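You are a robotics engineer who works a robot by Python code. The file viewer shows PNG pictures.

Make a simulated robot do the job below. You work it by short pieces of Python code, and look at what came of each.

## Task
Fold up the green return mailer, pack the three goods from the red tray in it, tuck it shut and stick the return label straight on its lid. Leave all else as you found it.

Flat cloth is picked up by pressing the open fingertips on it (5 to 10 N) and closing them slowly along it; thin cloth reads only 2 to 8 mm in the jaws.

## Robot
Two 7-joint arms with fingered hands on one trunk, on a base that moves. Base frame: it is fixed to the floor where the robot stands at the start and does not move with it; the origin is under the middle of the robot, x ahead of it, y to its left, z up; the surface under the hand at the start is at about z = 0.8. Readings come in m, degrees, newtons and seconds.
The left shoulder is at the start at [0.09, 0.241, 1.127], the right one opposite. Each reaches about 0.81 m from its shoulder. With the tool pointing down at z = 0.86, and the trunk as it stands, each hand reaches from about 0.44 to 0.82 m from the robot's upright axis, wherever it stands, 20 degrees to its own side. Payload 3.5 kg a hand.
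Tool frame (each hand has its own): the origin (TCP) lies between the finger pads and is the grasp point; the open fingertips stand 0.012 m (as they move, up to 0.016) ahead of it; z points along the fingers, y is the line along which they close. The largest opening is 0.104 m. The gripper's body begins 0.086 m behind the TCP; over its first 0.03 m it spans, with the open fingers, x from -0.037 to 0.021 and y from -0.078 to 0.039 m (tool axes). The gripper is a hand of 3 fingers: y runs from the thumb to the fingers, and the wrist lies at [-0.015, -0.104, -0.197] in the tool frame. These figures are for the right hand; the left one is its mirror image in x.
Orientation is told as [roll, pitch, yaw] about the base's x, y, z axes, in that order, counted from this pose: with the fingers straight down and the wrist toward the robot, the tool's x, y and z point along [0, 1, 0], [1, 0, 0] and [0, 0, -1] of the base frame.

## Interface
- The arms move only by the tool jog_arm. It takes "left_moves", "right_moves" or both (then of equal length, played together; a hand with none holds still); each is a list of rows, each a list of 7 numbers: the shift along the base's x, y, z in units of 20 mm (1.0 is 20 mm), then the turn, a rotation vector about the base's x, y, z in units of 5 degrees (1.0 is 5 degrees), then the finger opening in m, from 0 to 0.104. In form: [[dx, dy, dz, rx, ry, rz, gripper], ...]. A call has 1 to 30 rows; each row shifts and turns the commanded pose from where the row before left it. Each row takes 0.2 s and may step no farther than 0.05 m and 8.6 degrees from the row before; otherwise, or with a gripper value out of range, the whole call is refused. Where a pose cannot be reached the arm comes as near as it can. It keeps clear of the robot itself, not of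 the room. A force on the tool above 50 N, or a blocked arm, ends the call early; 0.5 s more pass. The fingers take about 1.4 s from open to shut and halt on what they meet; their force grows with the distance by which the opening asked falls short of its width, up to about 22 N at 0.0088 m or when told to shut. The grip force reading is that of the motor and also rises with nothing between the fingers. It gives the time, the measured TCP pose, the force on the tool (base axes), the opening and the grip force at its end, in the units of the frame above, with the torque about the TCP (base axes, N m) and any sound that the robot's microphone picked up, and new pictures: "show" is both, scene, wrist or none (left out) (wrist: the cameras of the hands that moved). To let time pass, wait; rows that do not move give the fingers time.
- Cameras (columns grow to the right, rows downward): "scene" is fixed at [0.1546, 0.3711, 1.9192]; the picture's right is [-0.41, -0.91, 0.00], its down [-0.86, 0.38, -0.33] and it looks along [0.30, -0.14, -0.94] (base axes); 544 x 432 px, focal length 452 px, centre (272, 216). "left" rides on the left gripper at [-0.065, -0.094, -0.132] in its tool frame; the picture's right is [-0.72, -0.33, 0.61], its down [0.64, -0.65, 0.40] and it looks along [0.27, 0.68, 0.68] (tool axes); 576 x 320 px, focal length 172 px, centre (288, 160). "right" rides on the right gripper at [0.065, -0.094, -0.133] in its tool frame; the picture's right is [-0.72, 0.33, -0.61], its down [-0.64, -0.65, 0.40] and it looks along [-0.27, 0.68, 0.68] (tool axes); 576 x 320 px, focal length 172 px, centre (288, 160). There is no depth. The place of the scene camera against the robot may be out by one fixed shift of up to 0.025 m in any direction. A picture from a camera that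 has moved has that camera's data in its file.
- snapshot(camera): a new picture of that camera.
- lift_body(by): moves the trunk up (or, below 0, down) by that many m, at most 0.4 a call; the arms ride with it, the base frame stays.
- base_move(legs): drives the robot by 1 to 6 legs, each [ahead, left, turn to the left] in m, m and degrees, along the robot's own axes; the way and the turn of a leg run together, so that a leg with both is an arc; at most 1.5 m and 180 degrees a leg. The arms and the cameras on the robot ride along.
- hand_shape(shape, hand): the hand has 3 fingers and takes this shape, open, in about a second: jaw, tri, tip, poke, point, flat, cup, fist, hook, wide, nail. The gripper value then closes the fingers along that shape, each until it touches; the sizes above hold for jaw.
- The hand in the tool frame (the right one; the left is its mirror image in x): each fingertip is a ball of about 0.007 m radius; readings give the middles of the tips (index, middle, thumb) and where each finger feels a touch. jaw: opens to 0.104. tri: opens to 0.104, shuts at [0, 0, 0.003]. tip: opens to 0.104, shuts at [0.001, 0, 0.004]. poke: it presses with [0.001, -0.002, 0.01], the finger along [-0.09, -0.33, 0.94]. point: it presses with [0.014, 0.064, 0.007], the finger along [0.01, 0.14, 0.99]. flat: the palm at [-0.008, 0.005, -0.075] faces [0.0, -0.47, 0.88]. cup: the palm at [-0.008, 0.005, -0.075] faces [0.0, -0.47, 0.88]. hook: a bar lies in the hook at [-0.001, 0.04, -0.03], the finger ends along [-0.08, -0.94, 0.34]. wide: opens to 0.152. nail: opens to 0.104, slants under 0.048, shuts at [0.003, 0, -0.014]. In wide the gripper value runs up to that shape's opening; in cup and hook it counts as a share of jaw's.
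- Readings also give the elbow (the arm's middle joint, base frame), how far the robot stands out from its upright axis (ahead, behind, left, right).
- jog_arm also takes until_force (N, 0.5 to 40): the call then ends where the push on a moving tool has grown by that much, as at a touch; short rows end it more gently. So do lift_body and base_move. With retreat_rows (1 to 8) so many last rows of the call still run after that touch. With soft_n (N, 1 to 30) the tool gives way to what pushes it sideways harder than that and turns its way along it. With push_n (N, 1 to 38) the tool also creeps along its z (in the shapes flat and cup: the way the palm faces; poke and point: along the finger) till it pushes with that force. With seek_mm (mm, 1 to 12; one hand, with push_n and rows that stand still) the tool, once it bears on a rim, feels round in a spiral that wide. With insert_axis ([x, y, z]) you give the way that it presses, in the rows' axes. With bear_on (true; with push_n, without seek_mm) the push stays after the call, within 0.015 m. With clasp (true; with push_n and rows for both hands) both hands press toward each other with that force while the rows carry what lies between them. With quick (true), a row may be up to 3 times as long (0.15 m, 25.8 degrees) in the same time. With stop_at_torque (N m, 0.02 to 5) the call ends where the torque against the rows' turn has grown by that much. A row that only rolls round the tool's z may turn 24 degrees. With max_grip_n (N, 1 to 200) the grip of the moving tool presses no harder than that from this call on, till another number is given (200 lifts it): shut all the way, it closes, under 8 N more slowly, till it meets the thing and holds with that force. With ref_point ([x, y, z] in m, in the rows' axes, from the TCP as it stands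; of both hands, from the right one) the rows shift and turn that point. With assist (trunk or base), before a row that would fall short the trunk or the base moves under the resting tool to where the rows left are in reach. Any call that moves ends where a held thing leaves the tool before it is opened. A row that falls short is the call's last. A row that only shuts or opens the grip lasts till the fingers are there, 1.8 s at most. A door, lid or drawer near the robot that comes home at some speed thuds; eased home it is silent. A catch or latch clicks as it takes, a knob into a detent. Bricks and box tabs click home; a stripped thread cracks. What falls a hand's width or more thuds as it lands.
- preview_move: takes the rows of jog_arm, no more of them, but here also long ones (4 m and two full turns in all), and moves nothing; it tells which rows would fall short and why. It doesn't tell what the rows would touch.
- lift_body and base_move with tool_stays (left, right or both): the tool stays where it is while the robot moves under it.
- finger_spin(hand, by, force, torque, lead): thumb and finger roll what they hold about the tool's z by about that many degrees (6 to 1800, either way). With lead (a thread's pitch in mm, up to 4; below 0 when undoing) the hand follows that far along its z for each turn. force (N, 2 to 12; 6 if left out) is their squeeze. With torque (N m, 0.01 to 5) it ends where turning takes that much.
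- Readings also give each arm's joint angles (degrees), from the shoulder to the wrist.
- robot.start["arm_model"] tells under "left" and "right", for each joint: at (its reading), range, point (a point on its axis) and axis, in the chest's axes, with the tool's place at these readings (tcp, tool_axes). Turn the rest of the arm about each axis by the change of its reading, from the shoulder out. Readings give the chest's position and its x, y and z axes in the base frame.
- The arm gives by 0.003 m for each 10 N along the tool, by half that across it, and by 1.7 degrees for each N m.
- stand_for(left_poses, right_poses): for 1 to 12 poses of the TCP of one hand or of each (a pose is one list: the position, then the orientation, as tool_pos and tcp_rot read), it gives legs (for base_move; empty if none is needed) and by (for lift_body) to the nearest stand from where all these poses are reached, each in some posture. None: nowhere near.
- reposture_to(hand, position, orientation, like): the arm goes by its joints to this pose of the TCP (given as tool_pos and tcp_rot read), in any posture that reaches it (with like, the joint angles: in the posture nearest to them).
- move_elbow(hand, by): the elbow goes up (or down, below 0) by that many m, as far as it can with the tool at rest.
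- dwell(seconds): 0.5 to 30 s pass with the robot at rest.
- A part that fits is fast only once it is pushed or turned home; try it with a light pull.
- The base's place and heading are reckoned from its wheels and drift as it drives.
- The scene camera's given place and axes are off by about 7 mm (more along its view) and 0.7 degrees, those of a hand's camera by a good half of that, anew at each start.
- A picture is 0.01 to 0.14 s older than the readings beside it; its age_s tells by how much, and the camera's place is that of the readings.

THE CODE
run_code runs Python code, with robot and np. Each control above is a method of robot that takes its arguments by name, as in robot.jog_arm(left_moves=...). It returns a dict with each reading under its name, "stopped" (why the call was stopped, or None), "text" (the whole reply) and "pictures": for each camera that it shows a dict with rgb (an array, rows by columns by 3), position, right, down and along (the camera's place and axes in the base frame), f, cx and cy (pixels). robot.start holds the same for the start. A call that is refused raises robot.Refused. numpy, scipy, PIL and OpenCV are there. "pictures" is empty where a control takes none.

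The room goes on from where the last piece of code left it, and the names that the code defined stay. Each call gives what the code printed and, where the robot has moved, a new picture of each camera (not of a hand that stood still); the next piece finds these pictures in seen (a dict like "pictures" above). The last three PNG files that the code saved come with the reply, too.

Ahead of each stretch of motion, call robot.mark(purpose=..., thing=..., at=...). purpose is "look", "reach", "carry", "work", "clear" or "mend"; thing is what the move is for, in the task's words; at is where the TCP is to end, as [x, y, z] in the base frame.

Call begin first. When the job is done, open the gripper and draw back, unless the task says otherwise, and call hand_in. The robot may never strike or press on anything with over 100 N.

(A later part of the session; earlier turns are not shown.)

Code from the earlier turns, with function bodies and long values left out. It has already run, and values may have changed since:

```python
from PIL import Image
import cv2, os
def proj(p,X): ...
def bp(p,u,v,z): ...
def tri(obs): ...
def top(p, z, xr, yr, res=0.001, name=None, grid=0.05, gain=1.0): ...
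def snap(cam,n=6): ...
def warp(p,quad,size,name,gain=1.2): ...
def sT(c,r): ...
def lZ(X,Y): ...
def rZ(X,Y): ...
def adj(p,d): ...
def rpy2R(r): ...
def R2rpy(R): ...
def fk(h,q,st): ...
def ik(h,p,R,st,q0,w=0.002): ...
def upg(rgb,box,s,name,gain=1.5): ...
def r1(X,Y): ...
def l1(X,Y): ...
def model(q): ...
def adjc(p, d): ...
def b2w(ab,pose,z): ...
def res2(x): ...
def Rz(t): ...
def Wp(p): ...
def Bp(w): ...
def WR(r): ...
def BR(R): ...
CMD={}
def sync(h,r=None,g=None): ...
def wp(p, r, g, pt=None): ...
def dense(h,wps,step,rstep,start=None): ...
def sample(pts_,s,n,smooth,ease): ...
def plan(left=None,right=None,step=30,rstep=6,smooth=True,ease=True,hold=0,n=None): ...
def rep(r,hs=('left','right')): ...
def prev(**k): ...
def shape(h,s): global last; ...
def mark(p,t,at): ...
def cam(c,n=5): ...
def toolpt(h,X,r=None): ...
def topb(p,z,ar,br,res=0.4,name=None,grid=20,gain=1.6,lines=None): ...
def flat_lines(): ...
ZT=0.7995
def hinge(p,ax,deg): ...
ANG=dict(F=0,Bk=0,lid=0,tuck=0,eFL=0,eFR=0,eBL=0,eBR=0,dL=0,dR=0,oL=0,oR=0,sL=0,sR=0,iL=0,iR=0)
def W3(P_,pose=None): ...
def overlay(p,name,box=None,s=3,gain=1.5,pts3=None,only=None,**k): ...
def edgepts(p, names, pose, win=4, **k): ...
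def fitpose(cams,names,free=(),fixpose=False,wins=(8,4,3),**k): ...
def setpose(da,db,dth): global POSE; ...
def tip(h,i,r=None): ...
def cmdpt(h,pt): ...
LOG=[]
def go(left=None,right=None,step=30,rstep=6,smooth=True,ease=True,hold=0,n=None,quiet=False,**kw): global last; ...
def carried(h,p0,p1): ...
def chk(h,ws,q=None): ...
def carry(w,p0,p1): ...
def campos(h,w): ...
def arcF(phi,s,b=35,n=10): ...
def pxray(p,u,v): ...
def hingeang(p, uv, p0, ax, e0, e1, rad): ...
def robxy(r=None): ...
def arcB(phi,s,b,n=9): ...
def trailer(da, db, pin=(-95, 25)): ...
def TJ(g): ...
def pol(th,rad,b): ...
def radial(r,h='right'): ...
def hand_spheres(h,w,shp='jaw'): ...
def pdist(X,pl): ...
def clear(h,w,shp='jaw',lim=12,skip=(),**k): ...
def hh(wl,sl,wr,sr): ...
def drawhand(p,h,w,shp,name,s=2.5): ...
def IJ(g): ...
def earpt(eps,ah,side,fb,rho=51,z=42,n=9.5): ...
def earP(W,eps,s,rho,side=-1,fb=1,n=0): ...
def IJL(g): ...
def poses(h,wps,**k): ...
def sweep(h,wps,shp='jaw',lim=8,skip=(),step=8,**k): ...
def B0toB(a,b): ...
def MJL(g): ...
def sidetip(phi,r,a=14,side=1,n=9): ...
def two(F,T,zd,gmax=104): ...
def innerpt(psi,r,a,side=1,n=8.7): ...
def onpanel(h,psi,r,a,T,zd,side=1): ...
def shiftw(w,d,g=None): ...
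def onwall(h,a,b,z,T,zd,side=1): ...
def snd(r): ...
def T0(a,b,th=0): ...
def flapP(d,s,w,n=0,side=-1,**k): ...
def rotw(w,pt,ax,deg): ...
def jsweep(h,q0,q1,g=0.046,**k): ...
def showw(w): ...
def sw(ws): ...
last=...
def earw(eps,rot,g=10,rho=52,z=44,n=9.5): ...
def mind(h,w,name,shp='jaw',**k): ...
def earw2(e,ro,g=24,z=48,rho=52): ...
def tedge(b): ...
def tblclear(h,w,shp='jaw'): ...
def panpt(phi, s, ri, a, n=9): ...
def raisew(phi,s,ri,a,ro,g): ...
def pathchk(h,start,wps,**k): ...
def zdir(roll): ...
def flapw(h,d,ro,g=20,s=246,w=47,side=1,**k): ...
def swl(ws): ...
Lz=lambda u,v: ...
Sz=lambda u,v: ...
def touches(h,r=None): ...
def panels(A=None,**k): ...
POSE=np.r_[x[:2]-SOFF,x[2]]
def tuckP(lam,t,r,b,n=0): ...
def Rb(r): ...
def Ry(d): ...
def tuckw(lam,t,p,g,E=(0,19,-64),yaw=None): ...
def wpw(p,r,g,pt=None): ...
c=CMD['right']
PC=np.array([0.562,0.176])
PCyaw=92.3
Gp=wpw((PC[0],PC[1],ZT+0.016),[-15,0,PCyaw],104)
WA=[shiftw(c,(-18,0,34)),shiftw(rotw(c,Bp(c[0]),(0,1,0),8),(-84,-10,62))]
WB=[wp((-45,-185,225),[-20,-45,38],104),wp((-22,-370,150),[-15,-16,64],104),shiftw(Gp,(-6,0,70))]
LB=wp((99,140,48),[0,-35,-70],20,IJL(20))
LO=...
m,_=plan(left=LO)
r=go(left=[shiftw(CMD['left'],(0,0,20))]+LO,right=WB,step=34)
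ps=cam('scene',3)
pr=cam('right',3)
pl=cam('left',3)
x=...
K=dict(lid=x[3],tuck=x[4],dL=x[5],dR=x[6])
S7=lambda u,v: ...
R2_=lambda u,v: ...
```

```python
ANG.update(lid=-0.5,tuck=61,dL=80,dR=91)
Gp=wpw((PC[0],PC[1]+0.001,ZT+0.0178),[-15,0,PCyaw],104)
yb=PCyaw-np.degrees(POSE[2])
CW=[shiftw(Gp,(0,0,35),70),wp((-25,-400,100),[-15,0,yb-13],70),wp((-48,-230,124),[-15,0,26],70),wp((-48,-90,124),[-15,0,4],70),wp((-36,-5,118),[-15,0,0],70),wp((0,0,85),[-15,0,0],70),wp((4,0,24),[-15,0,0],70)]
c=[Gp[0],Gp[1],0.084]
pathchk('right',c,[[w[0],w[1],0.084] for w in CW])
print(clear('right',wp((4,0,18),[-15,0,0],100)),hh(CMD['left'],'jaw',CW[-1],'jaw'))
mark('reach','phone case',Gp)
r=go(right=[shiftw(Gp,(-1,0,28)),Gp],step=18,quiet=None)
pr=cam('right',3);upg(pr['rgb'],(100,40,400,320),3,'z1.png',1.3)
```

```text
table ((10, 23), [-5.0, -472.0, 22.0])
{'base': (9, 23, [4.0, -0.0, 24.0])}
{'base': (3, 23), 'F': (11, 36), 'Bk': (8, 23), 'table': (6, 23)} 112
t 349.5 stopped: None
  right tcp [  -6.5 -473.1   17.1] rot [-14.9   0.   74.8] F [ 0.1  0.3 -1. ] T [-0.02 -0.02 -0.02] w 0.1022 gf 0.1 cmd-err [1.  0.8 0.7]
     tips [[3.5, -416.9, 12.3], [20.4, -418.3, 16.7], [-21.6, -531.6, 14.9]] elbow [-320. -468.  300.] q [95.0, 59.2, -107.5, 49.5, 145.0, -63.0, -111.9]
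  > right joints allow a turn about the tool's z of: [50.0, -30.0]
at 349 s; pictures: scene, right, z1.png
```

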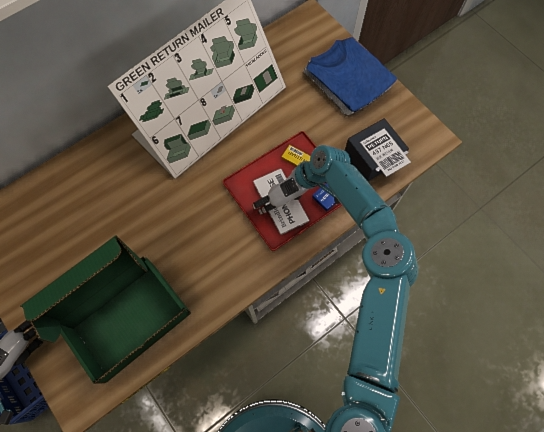

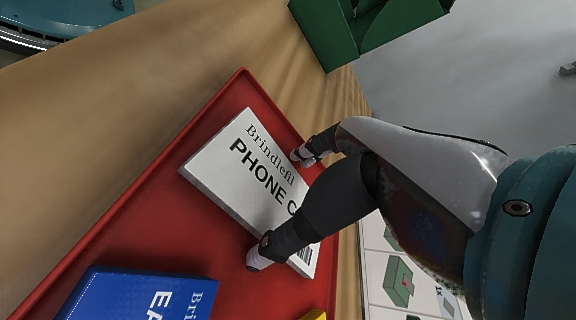

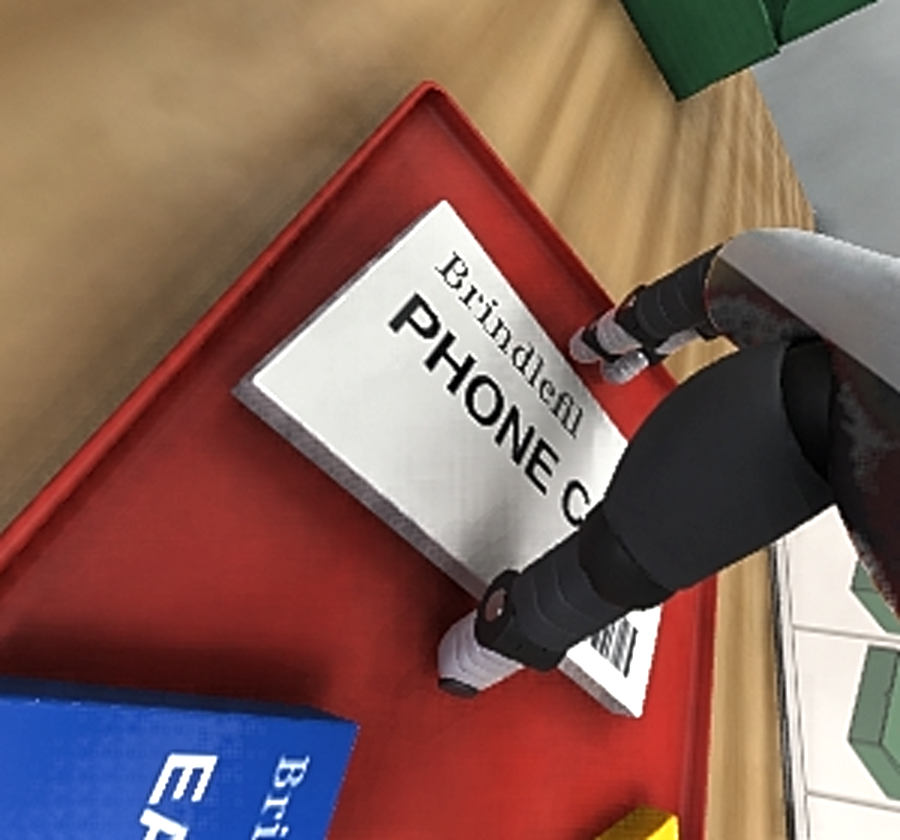

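```python
r=go(right=[shiftw(Gp,(0,0,-0.5),70)],n=2,hold=3,max_grip_n=12,quiet=None)
mark('carry','phone case',CW[-1])
r=go(right=CW[:1],n=3,quiet=None)
m,_=plan(right=CW[1:],step=30);print(len(m['right_moves']),robot.preview_move(**m)['text'])
```

```text
t 351.6 stopped: None
  right tcp [  -6.5 -471.2   18.9] rot [-14.9   0.   74.8] F [-0.3  0.1  0.7] T [ 0.   -0.03  0.01] w 0.0831 gf 12.2 cmd-err [ 1.  -1.1 -1.6]
     tips [[0.6, -426.2, 13.0], [17.0, -430.1, 18.3], [-18.4, -515.8, 15.2]] elbow [-315. -469.  302.] q [95.1, 59.2, -107.5, 49.6, 145.0, -62.9, -111.9]
  > left_mean force: [-0.01, 0.09, 0.2]
  > right_mean force: [-0.03, -0.25, 0.34]
  > right_touch: [[0.0062, 0.041, 0.005], [-0.0113, 0.0413, 0.0051], [0.0005, -0.0402, 0.0025]]
  > right joints allow a turn about the tool's z of: [50.0, -30.0]
t 352.7 stopped: None
  right tcp [  -6.3 -472.6   54. ] rot [-14.9   0.1  74.8] F [-0.   0.2 -0.1] T [-0.02  0.01  0.02] w 0.0831 gf 11.8 cmd-err [ 0.8  0.3 -1.2]
     tips [[0.8, -427.5, 48.0], [17.3, -431.4, 53.3], [-18.2, -517.1, 50.4]] elbow [-324. -473.  315.] q [99.9, 61.5, -106.8, 53.2, 141.1, -65.2, -107.1]
  > right_touch: [[0.0058, 0.0406, 0.0041], [-0.0117, 0.0412, 0.0049], [0.0002, -0.041, 0.0032]]
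  > right joints allow a turn about the tool's z of: [50.0, -30.0]
21 every row is in reach
right fingertips at the last pose, as now bent (base frame): [[0.472, 0.647, 0.818], [0.478, 0.632, 0.823], [0.387, 0.615, 0.821]]
at 353 s; pictures: scene, right
```

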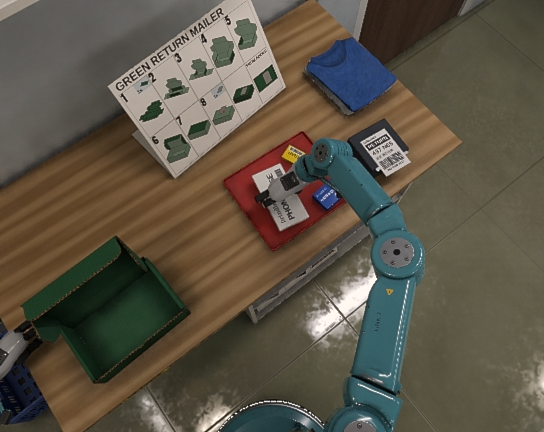

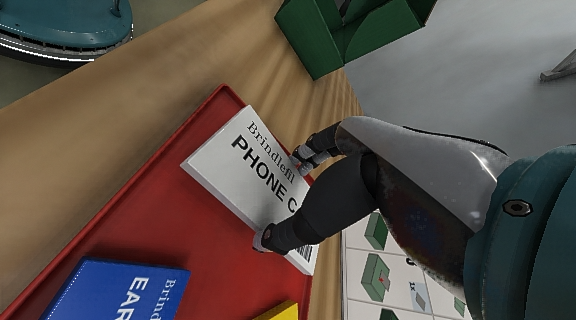

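```python
r=go(right=CW[1:],step=30)
ps=cam('scene',3);pr=cam('right',3)
overlay(ps,'ov.png',box=(0,200,260,432),s=4,gain=1.5)
```

```text
t 357.2 stopped: None
  left tcp [ 99.9 157.4  43. ] rot [ -0.1 -34.8 -69.8] F [-0.1  0.4 -0.1] T [ 0.01 -0.01  0.  ] w 0.0197 gf 0.0 cmd-err [-0.8 -0.  -2.2]
     tips [[99.7, 140.7, 49.4], [115.9, 146.1, 49.3], [95.5, 168.9, 31.4]] elbow [-224.  409.  187.] q [64.6, 35.1, -53.5, 57.1, 130.0, -52.9, -82.9]
  right tcp [ 3.2 -1.9 25.2] rot [-14.8   0.2   0. ] F [ 0.6 -0.8 -0.4] T [0.01 0.02 0.01] w 0.083 gf 11.9 cmd-err [ 0.8  1.9 -1.2]
     tips [[48.4, 3.1, 19.2], [47.7, -12.8, 23.4], [-43.0, -2.2, 21.7]] elbow [-179. -215.  323.] q [102.1, 1.7, -112.2, 84.9, 53.1, -77.9, 86.3]
  > right_touch: [[0.0054, 0.0411, 0.0049], [-0.0112, 0.0405, 0.0057], [0.0002, -0.0414, 0.0031]]
  > right joints allow a turn about the tool's z of: [60.0, -110.0]
at 357 s; pictures: scene, right, ov.png
```

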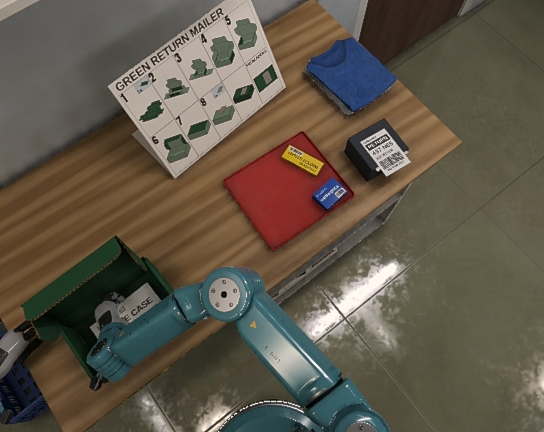

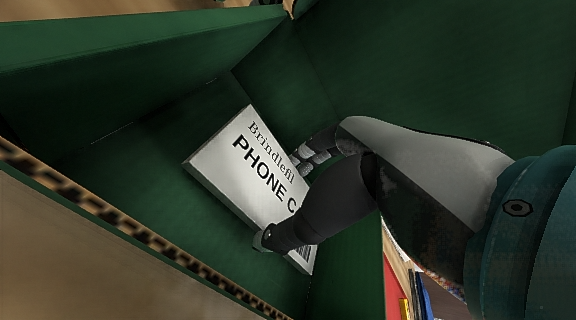

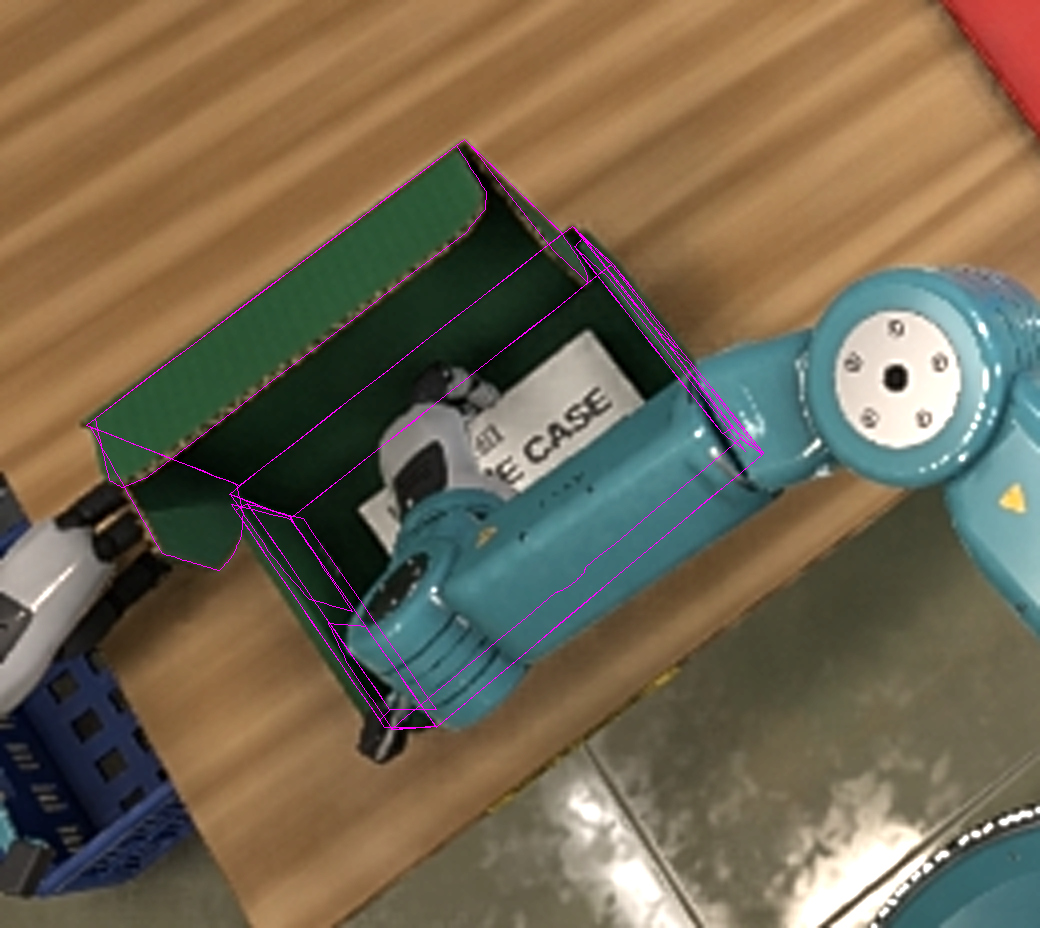

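```python
PL1=wp((4,0,17),[-15,0,0],70)
r=go(right=[PL1],n=2,quiet=None)
mark('clear','phone case',(0,0,90))
r=go(right=[shiftw(PL1,(0,0,0.5),100)],n=2,hold=1,quiet=None)
WS=np.array([0.645,0.074]);WSyaw=-55.7;ax=np.array([np.cos(np.radians(34.3)),np.sin(np.radians(34.3))])
Gs=wpw((*(WS+0.004*ax),ZT+0.0178),[10,0,WSyaw],58)
ys=WSyaw-np.degrees(POSE[2])
W=[wp((2,0,55),[-15,0,0],98),wp((-22,-6,108),[-13,0,0],80),wp((-42,-140,128),[-8,0,-12],62),wp((-15,-400,112),[3,0,-48],58),shiftw(Gs,(-3,12,62)),shiftw(Gs,(0,0,34))]
pathchk('right',CMD['right'],W);chk('right',W+[Gs])
m,_=plan(right=W,step=38);print(len(m['right_moves']),robot.preview_move(**m)['text'])
```

```text
t 357.9 stopped: None
  right tcp [ 3.4 -1.7 18.4] rot [-14.8   0.1   0.1] F [-0.7  0.3 -1.1] T [-0.01  0.01 -0.02] w 0.083 gf 11.8 cmd-err [ 0.6  1.7 -1.4]
     tips [[48.7, 3.4, 12.5], [48.0, -12.5, 16.6], [-42.7, -2.0, 14.8]] elbow [-175. -213.  318.] q [101.4, 1.5, -112.6, 84.6, 52.4, -77.6, 86.6]
  > right_touch: [[0.0061, 0.042, 0.0049], [-0.0112, 0.0406, 0.0048], [0.0, -0.0409, 0.003]]
  > right joints allow a turn about the tool's z of: [60.0, -110.0]
t 359.5 stopped: None
  right tcp [ 3.5 -1.9 18.7] rot [-14.8   0.1   0.1] F [-0.1 -0.5  0.4] T [ 0.02 -0.01  0.  ] w 0.0956 gf 0.0 cmd-err [ 0.5  1.9 -1.2]
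     tips [[60.7, 4.4, 13.8], [59.9, -13.4, 17.7], [-53.3, -3.2, 17.1]] elbow [-177. -214.  318.] q [101.4, 1.5, -112.5, 84.6, 52.4, -77.6, 86.6]
  > right joints allow a turn about the tool's z of: [60.0, -110.0]
table ((9, 23), [4.0, 0.0, 22.0])
{'base': (6, 23, [4.0, 0.0, 22.0]), 'Bk': (9, 23, [4.0, 0.0, 22.0]), 'dR': (5, 18, [-39.0, -109.0, 127.0])}
right [ 2. -0. 55.] [-15.   0.   0.] q [ 105.    2. -110.   87.   56.  -80.   85.] err 0.0 elbow [-178. -217.  339.] wrist [-102.   36.  249.]
right [-22.  -6. 108.] [-13.   0.   0.] q [ 111.    7. -105.   97.   60.  -85.   87.] err 0.0 elbow [-183. -242.  372.] wrist [-126.   24.  304.]
right [ -42. -140.  128.] [ -8.   0. -12.] q [ 115.   32. -106.  116.   60.  -86.   93.] err 0.0 elbow [-225. -367.  383.] wrist [-142. -106.  325.]
right [ -15. -400.  112.] [  3.   0. -48.] q [ 113.   64. -109.  105.   55.  -77.   93.] err 0.0 elbow [-341. -481.  351.] wrist [-104. -339.  308.]
right [  44. -582.   80.] [ 10.   0. -73.] q [ 103.   57. -107.   59.   62.  -61.   88.] err 0.0 elbow [-306. -461.  326.] wrist [ -34. -497.  271.]
right [  47. -594.   52.] [ 10.   0. -73.] q [  99.   54. -107.   53.   63.  -56.   87.] err 0.0 elbow [-296. -453.  312.] wrist [ -31. -509.  243.]
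right [  47. -594.   18.] [ 10.   0. -73.] q [  95.   52. -107.   49.   63.  -52.   88.] err 0.0 elbow [-289. -446.  296.] wrist [ -31. -509.  209.]
19 every row is in reach
right fingertips at the last pose, as now bent (base frame): [[0.685, 0.032, 0.85], [0.672, 0.022, 0.846], [0.616, 0.122, 0.85]]
at 360 s; pictures: scene, right
```

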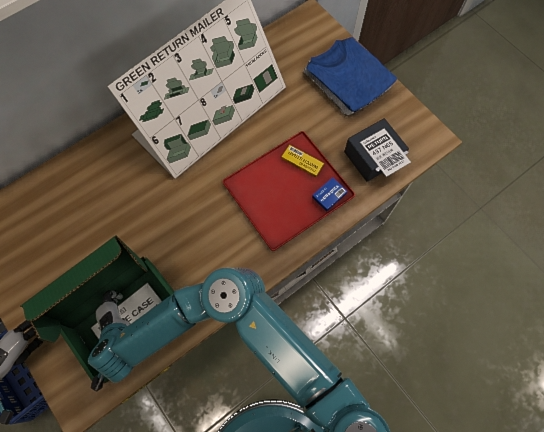

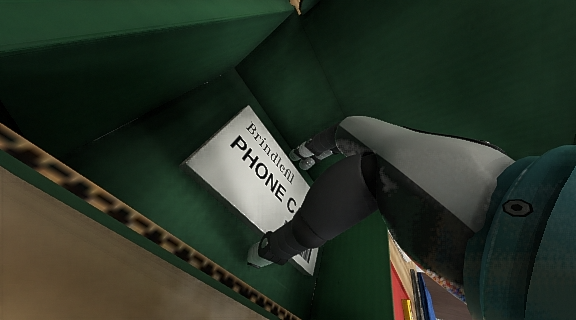

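```python
W=[wp((2,0,58),[-15,0,0],96),wp((-22,-6,110),[-13,0,0],76),wp((-58,-70,128),[-10,0,-5],62),wp((-58,-170,130),[-7,0,-16],58),wp((-15,-400,112),[3,0,-48],58),shiftw(Gs,(-3,12,62)),shiftw(Gs,(0,0,34))]
pathchk('right',CMD['right'],W)
mark('reach','watch strap',Gs)
r=go(right=W,step=38,quiet=None)
pr=cam('right',3);ps=cam('scene',3)
def drawbox(p,c,yaw,L,Wd,z0,z1,name,box=None,s=3,gain=1.4):
    u=np.array([np.cos(np.radians(yaw)),np.sin(np.radians(yaw))]);v=np.array([-u[1],u[0]])
    C=[np.array(c)+i*u*L/2000+j*v*Wd/2000 for i,j in((1,1),(1,-1),(-1,-1),(-1,1))]
    box=box or (0,0,p['rgb'].shape[1],p['rgb'].shape[0])
    im=cv2.resize(np.clip(p['rgb'][box[1]:box[3],box[0]:box[2]]*gain,0,255).astype(np.uint8),None,fx=s,fy=s,interpolation=cv2.INTER_CUBIC)
    for z in (z0,z1):
        uv=(proj(p,np.array([[*q,ZT+z/1000] for q in C]))-box[:2])*s
        cv2.polylines(im,[uv.round().astype(np.int32)],True,(0,255,255) if z==z1 else (255,0,255),1)
    Image.fromarray(im).save(name)
drawbox(pr,WS,34.3,109,42,3,19.5,'z1.png',box=(100,60,400,320))
```

```text
table ((9, 23), [4.0, 0.0, 22.0])
{'base': (6, 23, [4.0, 0.0, 22.0]), 'Bk': (9, 23, [4.0, 0.0, 22.0])}
t 364.0 stopped: None
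  right tcp [  47.6 -595.6   51.6] rot [  9.9   0.2 -72.9] F [0.8 0.5 0.6] T [-0.02  0.01 -0.03] w 0.0585 gf 0.1 cmd-err [-0.7  1.5  0.2]
     tips [[64.4, -628.3, 49.0], [48.3, -633.3, 45.7], [37.8, -560.0, 49.1]] elbow [-294. -452.  315.] q [100.6, 53.9, -109.5, 52.6, 65.2, -55.3, 86.5]
  > right joints allow a turn about the tool's z of: [30.0, -40.0]
at 364 s; pictures: scene, right, z1.png
```

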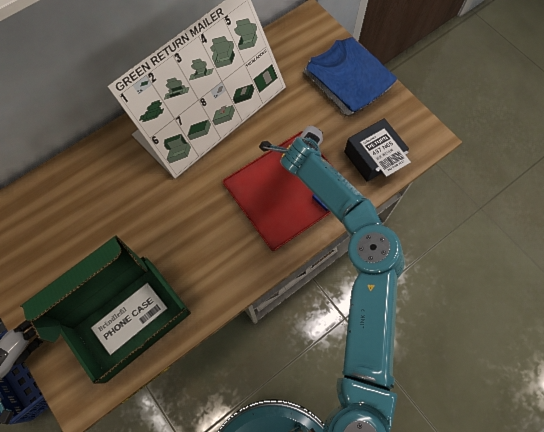

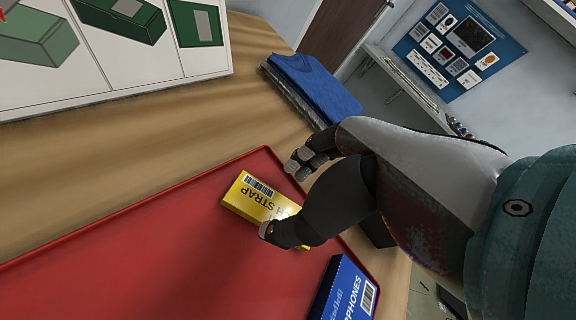

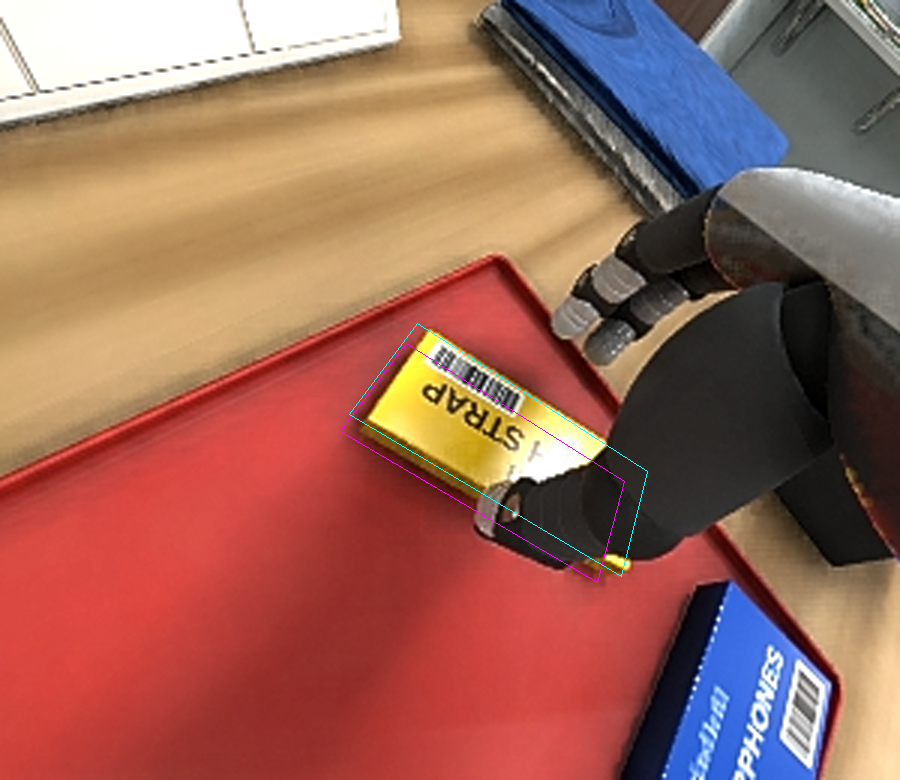

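```python
Gs=shiftw(Gs,(-1.5,0.5,0))
r=go(right=[Gs],n=3,quiet=None)
r=go(right=[shiftw(Gs,(0,0,0),28)],n=2,hold=3,max_grip_n=10,quiet=None)
CS=[shiftw(Gs,(0,2,36),28),wp((-5,-450,108),[10,0,-52],28),wp((-55,-200,128),[10,0,-16],28),wp((-55,-70,128),[10,0,-3],28),wp((-22,30,112),[10,0,0],28),wp((3,44,72),[10,0,0],28),wp((4,44,40),[10,0,0],28)]
pathchk('right',[Gs[0],Gs[1],0.042],[[w[0],w[1],0.042] for w in CS])
mark('carry','watch strap',CS[-1])
r=go(right=CS[:1],n=3,quiet=None)
m,_=plan(right=CS[1:],step=36);print(len(m['right_moves']),robot.preview_move(**m)['text'])
```

```text
t 364.9 stopped: None
  right tcp [  47.2 -595.9   18.3] rot [  9.9   0.1 -72.9] F [-0.7 -0.3  1.5] T [-0.02  0.01  0.02] w 0.0585 gf 0.1 cmd-err [-1.8  2.3 -0.5]
     tips [[64.0, -628.6, 15.8], [47.9, -633.6, 12.5], [37.4, -560.3, 15.7]] elbow [-289. -448.  300.] q [95.9, 52.6, -109.0, 50.2, 64.3, -51.7, 88.4]
  > right_touch: [-, [-0.0147, 0.0347, 0.0118], -]
  > right joints allow a turn about the tool's z of: [20.0, -40.0]
t 366.7 stopped: None
  right tcp [  46.8 -596.3   18.2] rot [ 10.    0.  -72.9] F [ 0.  -0.3  0.8] T [-0.09 -0.   -0.03] w 0.0378 gf 10.3 cmd-err [-1.3  2.7 -0.4]
     tips [[60.5, -618.4, 15.4], [44.8, -624.9, 12.8], [39.6, -571.1, 15.1]] elbow [-289. -450.  300.] q [96.0, 52.6, -109.0, 50.3, 64.2, -51.8, 88.4]
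  > left_mean force: [-0.11, 0.06, 0.17]
  > right_mean force: [0.01, -0.35, 0.51]
  > right_touch: [[0.006, 0.0209, 0.0035], [-0.0123, 0.0225, 0.0059], [0.0001, -0.0206, 0.0036]]
  > right joints allow a turn about the tool's z of: [20.0, -40.0]
table ((9, 32), [45.0, -594.0, 22.0])
{}
t 367.8 stopped: None
  right tcp [  44.2 -594.7   52.9] rot [ 10.    0.1 -72.9] F [-1.4 -0.6 -0.9] T [ 0.02  0.02 -0.03] w 0.0373 gf 10.0 cmd-err [1.3 3.  0.9]
     tips [[57.9, -616.7, 50.1], [42.2, -623.2, 47.5], [37.0, -569.5, 49.9]] elbow [-296. -456.  315.] q [100.2, 55.2, -107.7, 55.1, 63.1, -56.7, 87.4]
  > right_touch: [[0.0065, 0.0213, 0.0038], [-0.0112, 0.0211, 0.0041], [-0.0001, -0.0207, 0.0028]]
  > right joints allow a turn about the tool's z of: [30.0, -40.0]
21 every row is in reach
right fingertips at the last pose, as now bent (base frame): [[0.439, 0.685, 0.837], [0.445, 0.67, 0.834], [0.392, 0.664, 0.837]]
at 368 s; pictures: scene, right
```

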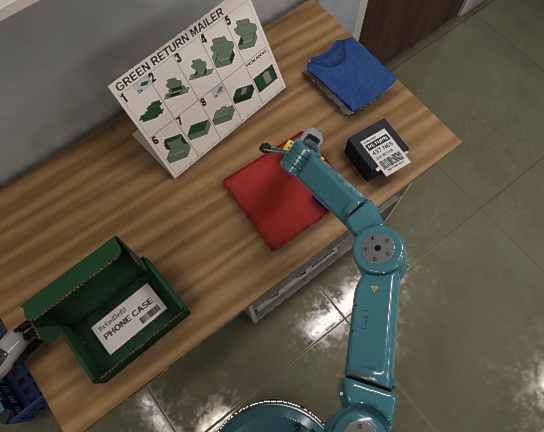

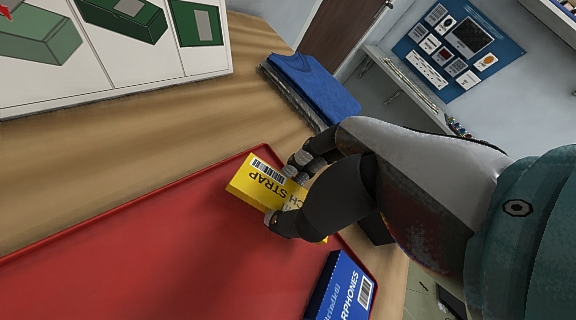

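```python
ps=cam('scene',3)
def rectfit(p,mask,z):
    cs,_=cv2.findContours(mask.astype(np.uint8),cv2.RETR_EXTERNAL,cv2.CHAIN_APPROX_NONE);c=max(cs,key=cv2.contourArea)[:,0]
    P_=np.array([Bp(bp(p,u+.5,v+.5,ZT+z/1000))[:2] for u,v in c],np.float32);return cv2.minAreaRect(P_)
f=ps['rgb'].astype(int);m=(f.min(-1)>105)&(np.ptp(f,axis=-1)<40);m[:270]=0;m[:,200:]=0;m[:,70:][370:]=0;m[:,:70]=0
print(rectfit(ps,m,19.5))
r=go(right=CS[1:],step=36,quiet=None)
```

```text
((5.295082092285156, -2.23162841796875), (81.1749038696289, 162.36672973632812), 0.07203510403633118)
t 372.4 stopped: None
  right tcp [ 4.1 42.8 40.4] rot [10.3  0.3  0. ] F [-0.4  0.8 -0.1] T [0.02 0.02 0.03] w 0.0361 gf 9.9 cmd-err [-0.1  1.2 -0.4]
     tips [[29.2, 49.4, 37.5], [30.3, 31.7, 34.8], [-22.1, 43.4, 37.5]] elbow [-181. -266.  311.] q [100.4, 11.1, -106.6, 92.7, 49.0, -61.8, 97.7]
  > right_touch: [[0.0065, 0.0211, 0.0042], [-0.0106, 0.0209, 0.0035], [-0.0003, -0.0215, 0.0032]]
  > right joints allow a turn about the tool's z of: [90.0, -40.0]
at 372 s; pictures: scene, right
```

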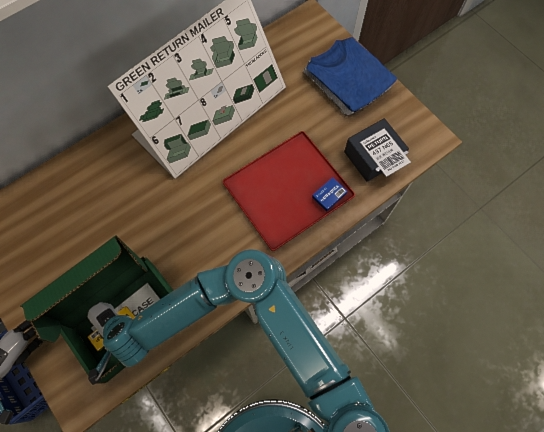

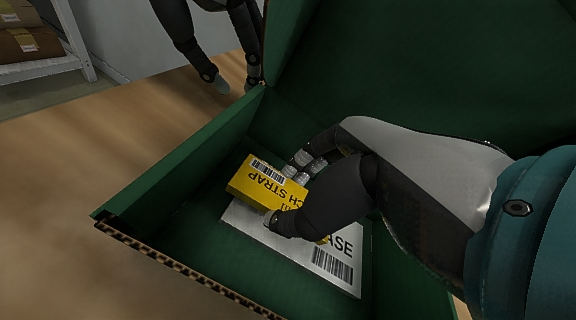

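```python
ps=cam('scene',4)
Ec=np.array([bp(ps,215+u/7,120+v/7,ZT+0.035)[:2] for u,v in((786,622),(686,527),(826,405),(926,508))]);print(np.round(Ec,4))
EC=Ec.mean(0);d1=(Ec[1]-Ec[0]+Ec[2]-Ec[3])/2;d2=(Ec[0]-Ec[3]+Ec[1]-Ec[2])/2
Eyaw=(np.degrees(np.arctan2(d1[1],d1[0]))+np.degrees(np.arctan2(d2[1],d2[0]))-90)/2;print(EC,np.linalg.norm(d1),np.linalg.norm(d2),Eyaw)
r=go(right=[wp((4,44,32),[10,0,0],28)],n=3,ease=False,until_force=1.5,quiet=None)
```

```text
[[0.4878 0.0801]
 [0.5363 0.0972]
 [0.5596 0.0283]
 [0.5073 0.0132]]
[0.52274621 0.05472873] 0.05289086955771701 0.07120702774271988 17.64519078917985
t 373.3 stopped: None
  right tcp [ 3.8 42.4 30.6] rot [10.3  0.3  0.1] F [ 0.1 -0.4 -0.5] T [0.01 0.03 0.01] w 0.0361 gf 10.4 cmd-err [0.2 1.6 1.4]
     tips [[28.8, 49.1, 27.7], [29.9, 31.4, 25.0], [-22.5, 42.9, 27.7]] elbow [-180. -264.  306.] q [99.5, 11.0, -106.9, 92.1, 48.0, -61.3, 97.9]
  > right_touch: [[0.0066, 0.021, 0.0032], [-0.0111, 0.0211, 0.0019], [0.0, -0.0212, 0.0028]]
  > right joints allow a turn about the tool's z of: [90.0, -40.0]
at 373 s; pictures: scene, right
```

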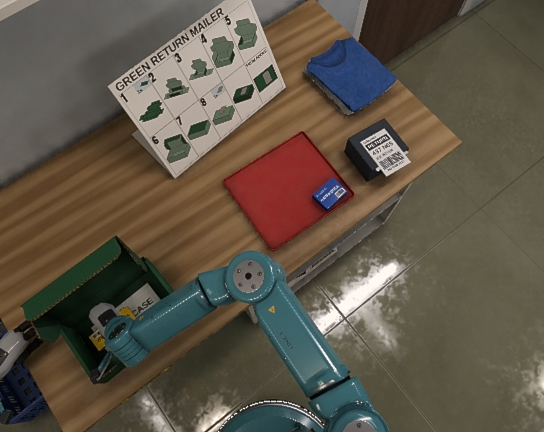

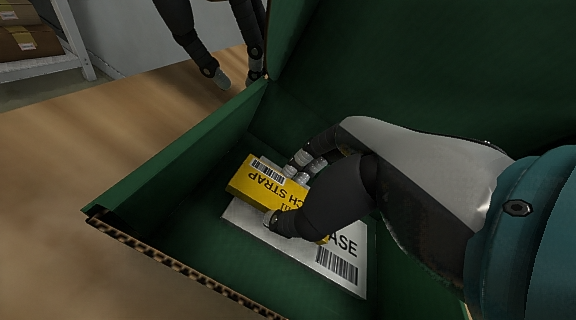

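```python
r=go(right=[wp((4,44,26),[10,0,0],28)],n=3,ease=False,until_force=1.5,quiet=None)
```

```text
t 374.5 stopped: stopped in row 3 (right hand): the force on the tool changed by as much as was asked; the commanded pose now lies on the row's line, as far along as the tool got
  right tcp [ 2.4 42.7 29.6] rot [10.3  0.3  0.1] F [ 0.5  0.3 -0.4] T [ 0.01 -0.01 -0.03] w 0.0362 gf 10.0 cmd-err [1.6 1.3 0. ]
     tips [[27.5, 49.4, 26.7], [28.6, 31.7, 24.0], [-24.9, 43.1, 27.0]] elbow [-180. -262.  303.] q [99.0, 10.9, -106.9, 92.0, 47.5, -61.3, 98.1]
  > right_touch: [[0.0068, 0.0211, 0.0042], [-0.011, 0.0217, 0.0031], [-0.0007, -0.0213, 0.003]]
  > right joints allow a turn about the tool's z of: [90.0, -40.0]
  > stopped in row 3 (right hand): the force on the tool changed by as much as was asked; the commanded pose now lies on the row's line, as far along as the tool got
at 375 s; pictures: scene
```

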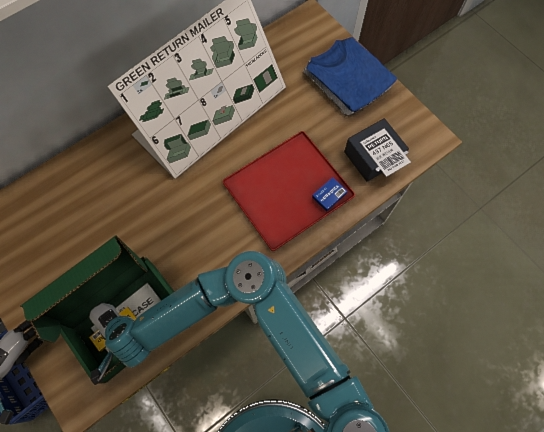

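```python
c=CMD['right']
mark('clear','watch strap',(0,40,90))
r=go(right=[shiftw(c,(-1,0,1),58)],n=2,hold=1,quiet=True);print(r['right_contact_force'],r['right_gripper_width'])
Ge=wpw((*EC,ZT+0.030),[0,0,Eyaw],70)
W=[wp((2,43,70),[10,0,0],58),wp((-24,25,114),[8,0,0],60),wp((-60,-70,130),[6,0,0],64),wp((-66,-180,130),[4,0,0],70),wp((-74,-450,112),[0,0,0],70),shiftw(Ge,(0,8,56)),shiftw(Ge,(0,0,30))]
pathchk('right',CMD['right'],W);chk('right',W[-3:]+[Ge])
mark('reach','earphones',Ge)
r=go(right=W,step=38,quiet=None)
pr=cam('right',3);ps=cam('scene',3)
drawbox(pr,EC,Eyaw,54,72,4,35,'z1.png',box=(100,40,460,320))
_=topb(ps,30,(-110,110),(-140,140),res=0.3,name='z2.png')
```

```text
[-0.1, 0.0, 0.9] 0.0591
table ((22, 32), [3.0, 44.0, 35.0])
{}
right [ -74. -450.  112.] [0. 0. 0.] q [107.  87. -99. 107.  77. -52.  21.] err 0.0 elbow [-453. -516.  325.] wrist [-178. -465.  309.]
right [ -79. -569.   86.] [0. 0. 0.] q [ 104.   87. -101.   82.   99.  -45.  -12.] err 0.0 elbow [-452. -516.  322.] wrist [-184. -585.  283.]
right [ -79. -577.   60.] [0. 0. 0.] q [ 101.   86. -103.   79.  103.  -41.  -16.] err 0.0 elbow [-445. -515.  319.] wrist [-184. -593.  257.]
right [ -79. -577.   30.] [0. 0. 0.] q [  97.   84. -105.   77.  106.  -36.  -19.] err 0.0 elbow [-438. -514.  314.] wrist [-184. -593.  227.]
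t 380.6 stopped: None
  right tcp [ -80.1 -579.    60.4] rot [ 0.1  0.3 -0.1] F [-0.2  0.3  0. ] T [-0.04 -0.01  0.01] w 0.0715 gf 0.1 cmd-err [ 0.8  1.7 -0.4]
     tips [[-37.3, -573.7, 56.3], [-38.4, -590.1, 55.9], [-123.1, -579.1, 57.6]] elbow [-444. -517.  321.] q [103.2, 85.2, -106.0, 78.0, 103.5, -40.4, -16.6]
  > right joints allow a turn about the tool's z of: [150.0, -50.0]
at 381 s; pictures: scene, right, z1.png, z2.png
```

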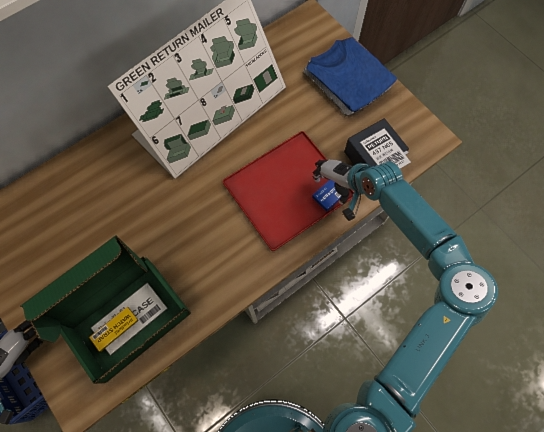

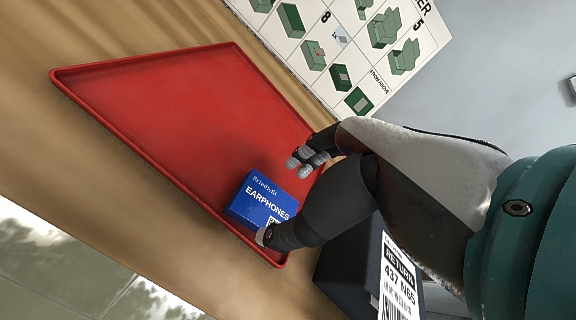

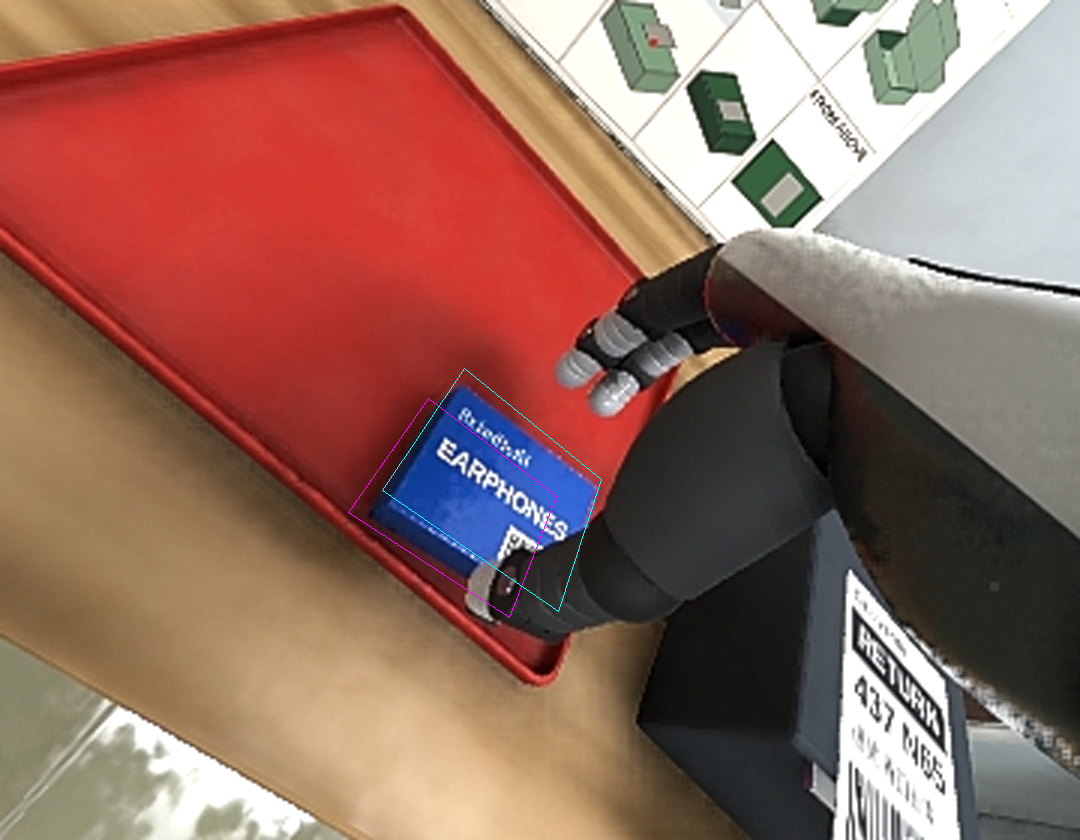

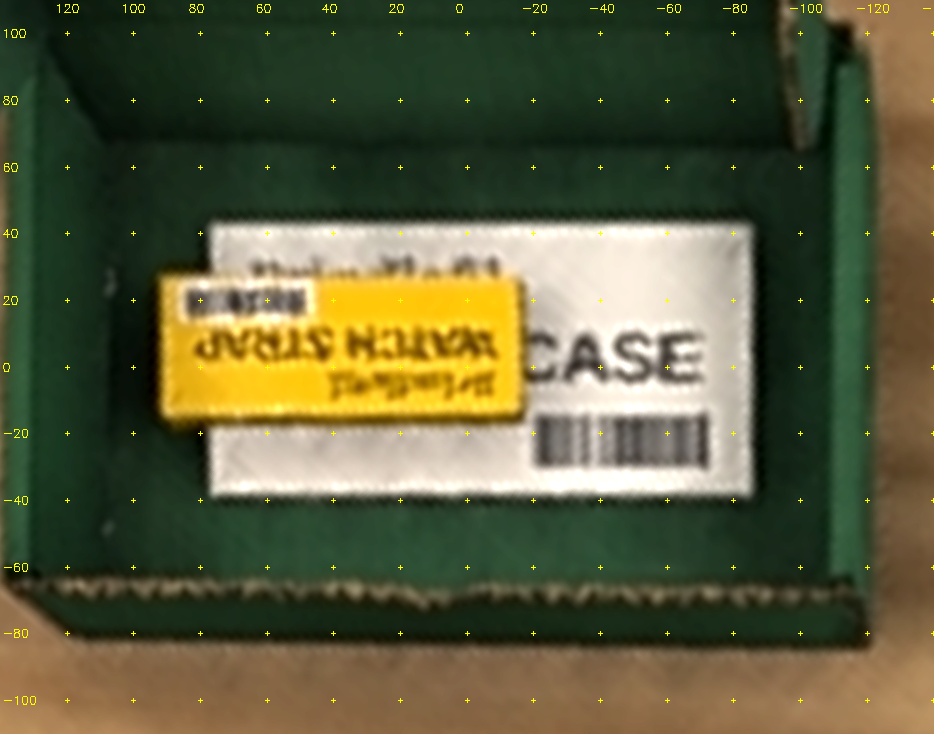

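```python
S7=lambda u,v:(ps,215+u/7,120+v/7)
R3_=lambda u,v:(pr,100+u/3,40+v/3)
T_=[]
for nm,o in [('near-left',[S7(786,622),R3_(387,514)]),('far-left',[S7(686,527),R3_(459,386)]),('far-right',[S7(826,405),R3_(601,483)])]:
    X,e=tri(o);T_.append(X);print(nm,np.round(X,4),round((X[2]-ZT)*1000,1),e)
for z in (26,29,32):
    print(z,[np.round(bp(*R3_(u,v),ZT+z/1000)[:2],4) for u,v in((387,514),(459,386),(601,483))],np.round(bp(*R3_(371,510),ZT+0.005)[:2],4))
upg(pr['rgb'],(205,155,325,275),8,'z1.png',1.6)
prE=pr
```

```text
near-left [0.4979 0.0711 0.7996] 0.1 [array([-0. ,  0.2]), array([ 0.4, -0.1])]
far-left [0.5413 0.0935 0.8202] 20.7 [array([ 0. , -0.1]), array([-0.2, -0. ])]
far-right [0.5608 0.0269 0.8313] 31.8 [array([ 0.2, -0.1]), array([-0.2, -0.3])]
26 [array([0.4867, 0.0736]), array([0.5377, 0.0931]), array([0.5661, 0.0242])] [0.492  0.0764]
29 [array([0.4854, 0.0739]), array([0.5355, 0.0931]), array([0.5633, 0.0254])] [0.492  0.0764]
32 [array([0.4842, 0.0742]), array([0.5333, 0.093 ]), array([0.5606, 0.0265])] [0.492  0.0764]
at 381 s; pictures: z1.png
```

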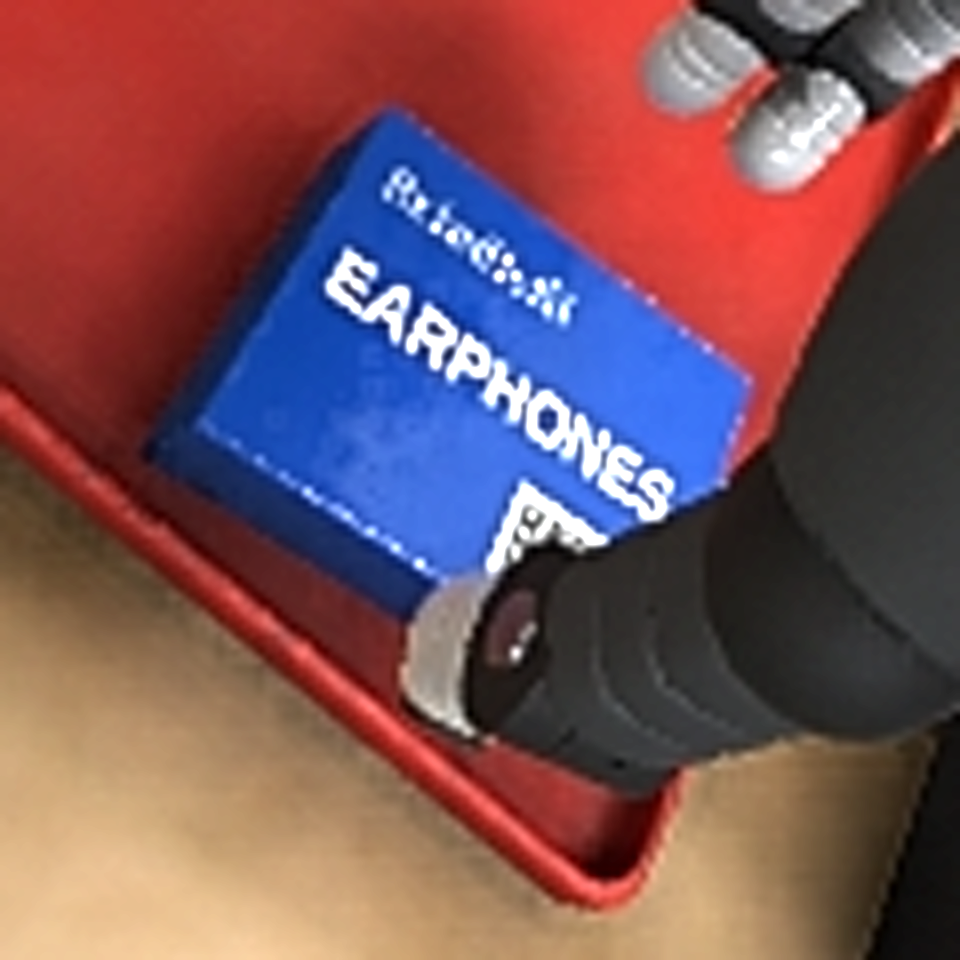

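```python
Z8=lambda u,v:(prE,205+u/8,155+v/8)
B_=bp(*Z8(148,457),ZT+0.004)
hs=np.arange(15,40,0.5);h=hs[np.argmin([np.linalg.norm(bp(*Z8(200,425),ZT+z/1000)[:2]-B_[:2]) for z in hs])]
C=[bp(*Z8(u,v),ZT+h/1000)[:2] for u,v in((200,425),(390,108),(752,380))];print(h,np.round(B_,4),np.round(C,4),np.linalg.norm(C[1]-C[0]),np.linalg.norm(C[2]-C[1]),(C[0]+C[2])/2,np.degrees(np.arctan2(*(C[1]-C[0])[::-1])),np.degrees(np.arctan2(*(C[1]-C[2])[::-1]))-90)
Ec=np.array([bp(ps,215+u/7,120+v/7,ZT+h/1000)[:2] for u,v in((786,622),(686,527),(826,405),(926,508))]);print(Ec.mean(0))
print('rim',[np.round(bp(*Z8(u,v),ZT+0.0145)[:2],4) for u,v in((300,650),(550,865))])
```

```text
22.0 [0.4909 0.0747 0.8035] [[0.491  0.075 ]
 [0.5416 0.0929]
 [0.5662 0.0228]] 0.053665739500448215 0.0743419107055698 [0.52861477 0.04890202] 19.4970806984239 19.371742900749524
[0.52707146 0.05095631]
rim [array([0.4869, 0.0451]), array([0.4949, 0.0014])]
at 381 s; pictures: none, as the robot has not moved
```

```python
def camat(p,r0,r1,h='right'):
    p0,R0=np.array(r0[h+'_tool_pos']),rpy2R(r0[h+'_tcp_rot']);p1,R1=np.array(r1[h+'_tool_pos']),rpy2R(r1[h+'_tcp_rot'])
    D=R1@R0.T;q=dict(p);q['position']=D@(np.array(p['position'])-p0)+p1
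    for k in('right','down','along'): q[k]=D@np.array(p[k])
    return q
rA=[r for r in LOG if abs(r['clock']-348.3)<0.11][0];rB=[r for r in LOG if abs(r['clock']-364.0)<0.11][0]
pA=camat(prE,last,rA);pB=camat(prE,last,rB)
for nm,o in [('near-left top',[Z8(200,425),(pA,94.5,253.75)]),('far-left top',[Z8(390,108),(pA,180,263.75),(pB,100+730/3,60+582/3)][:2]),('far-right top',[Z8(752,380),(pB,100+730/3,60+582/3)])]:
    X,e=tri(o);print(nm,np.round(X,4),round((X[2]-ZT)*1000,1),e)
```

```text
near-left top [0.4862 0.0774 0.8333] 33.8 [array([-0.7, -1.5]), array([-3.6,  2.4])]
far-left top [0.5315 0.0939 0.8358] 36.3 [array([-0.5, -1.2]), array([-1.9,  1.7])]
far-right top [0.5651 0.0231 0.8231] 23.6 [array([0.3, 0.1]), array([-0.2,  0.2])]
at 381 s; pictures: none, as the robot has not moved
```

```python
def edgeh(p,top_,bot,z0=4):
    B_=bp(p,*bot,ZT+z0/1000);hs=np.arange(8,90,0.5);d=[np.linalg.norm(bp(p,*top_,ZT+z/1000)[:2]-B_[:2]) for z in hs];i=np.argmin(d);return hs[i],round(d[i]*1000,1),np.round(B_[:2],4)
print('ear pB',edgeh(pB,(100+730/3,60+582/3),(100+697/3,60+586/3)))
print('ear now',edgeh(prE,(230,208.1),(223.5,212.1)))
print('case pA',edgeh(pA,(20+552/4,90+372/4),(20+538/4,90+381/4)))
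print(np.round(prE['position'],3),np.round(pB['position'],3))
upg(ps['rgb'],(305,170,355,218),18,'z1.png',1.6)
```

```text
ear pB (np.float64(23.0), np.float64(0.6), array([0.5652, 0.0217]))
ear now (np.float64(22.0), np.float64(0.3), array([0.4909, 0.0748]))
case pA (np.float64(14.0), np.float64(0.5), array([0.4812, 0.134 ]))
[0.419 0.088 0.988] [0.634 0.171 0.988]
at 381 s; pictures: z1.png
```

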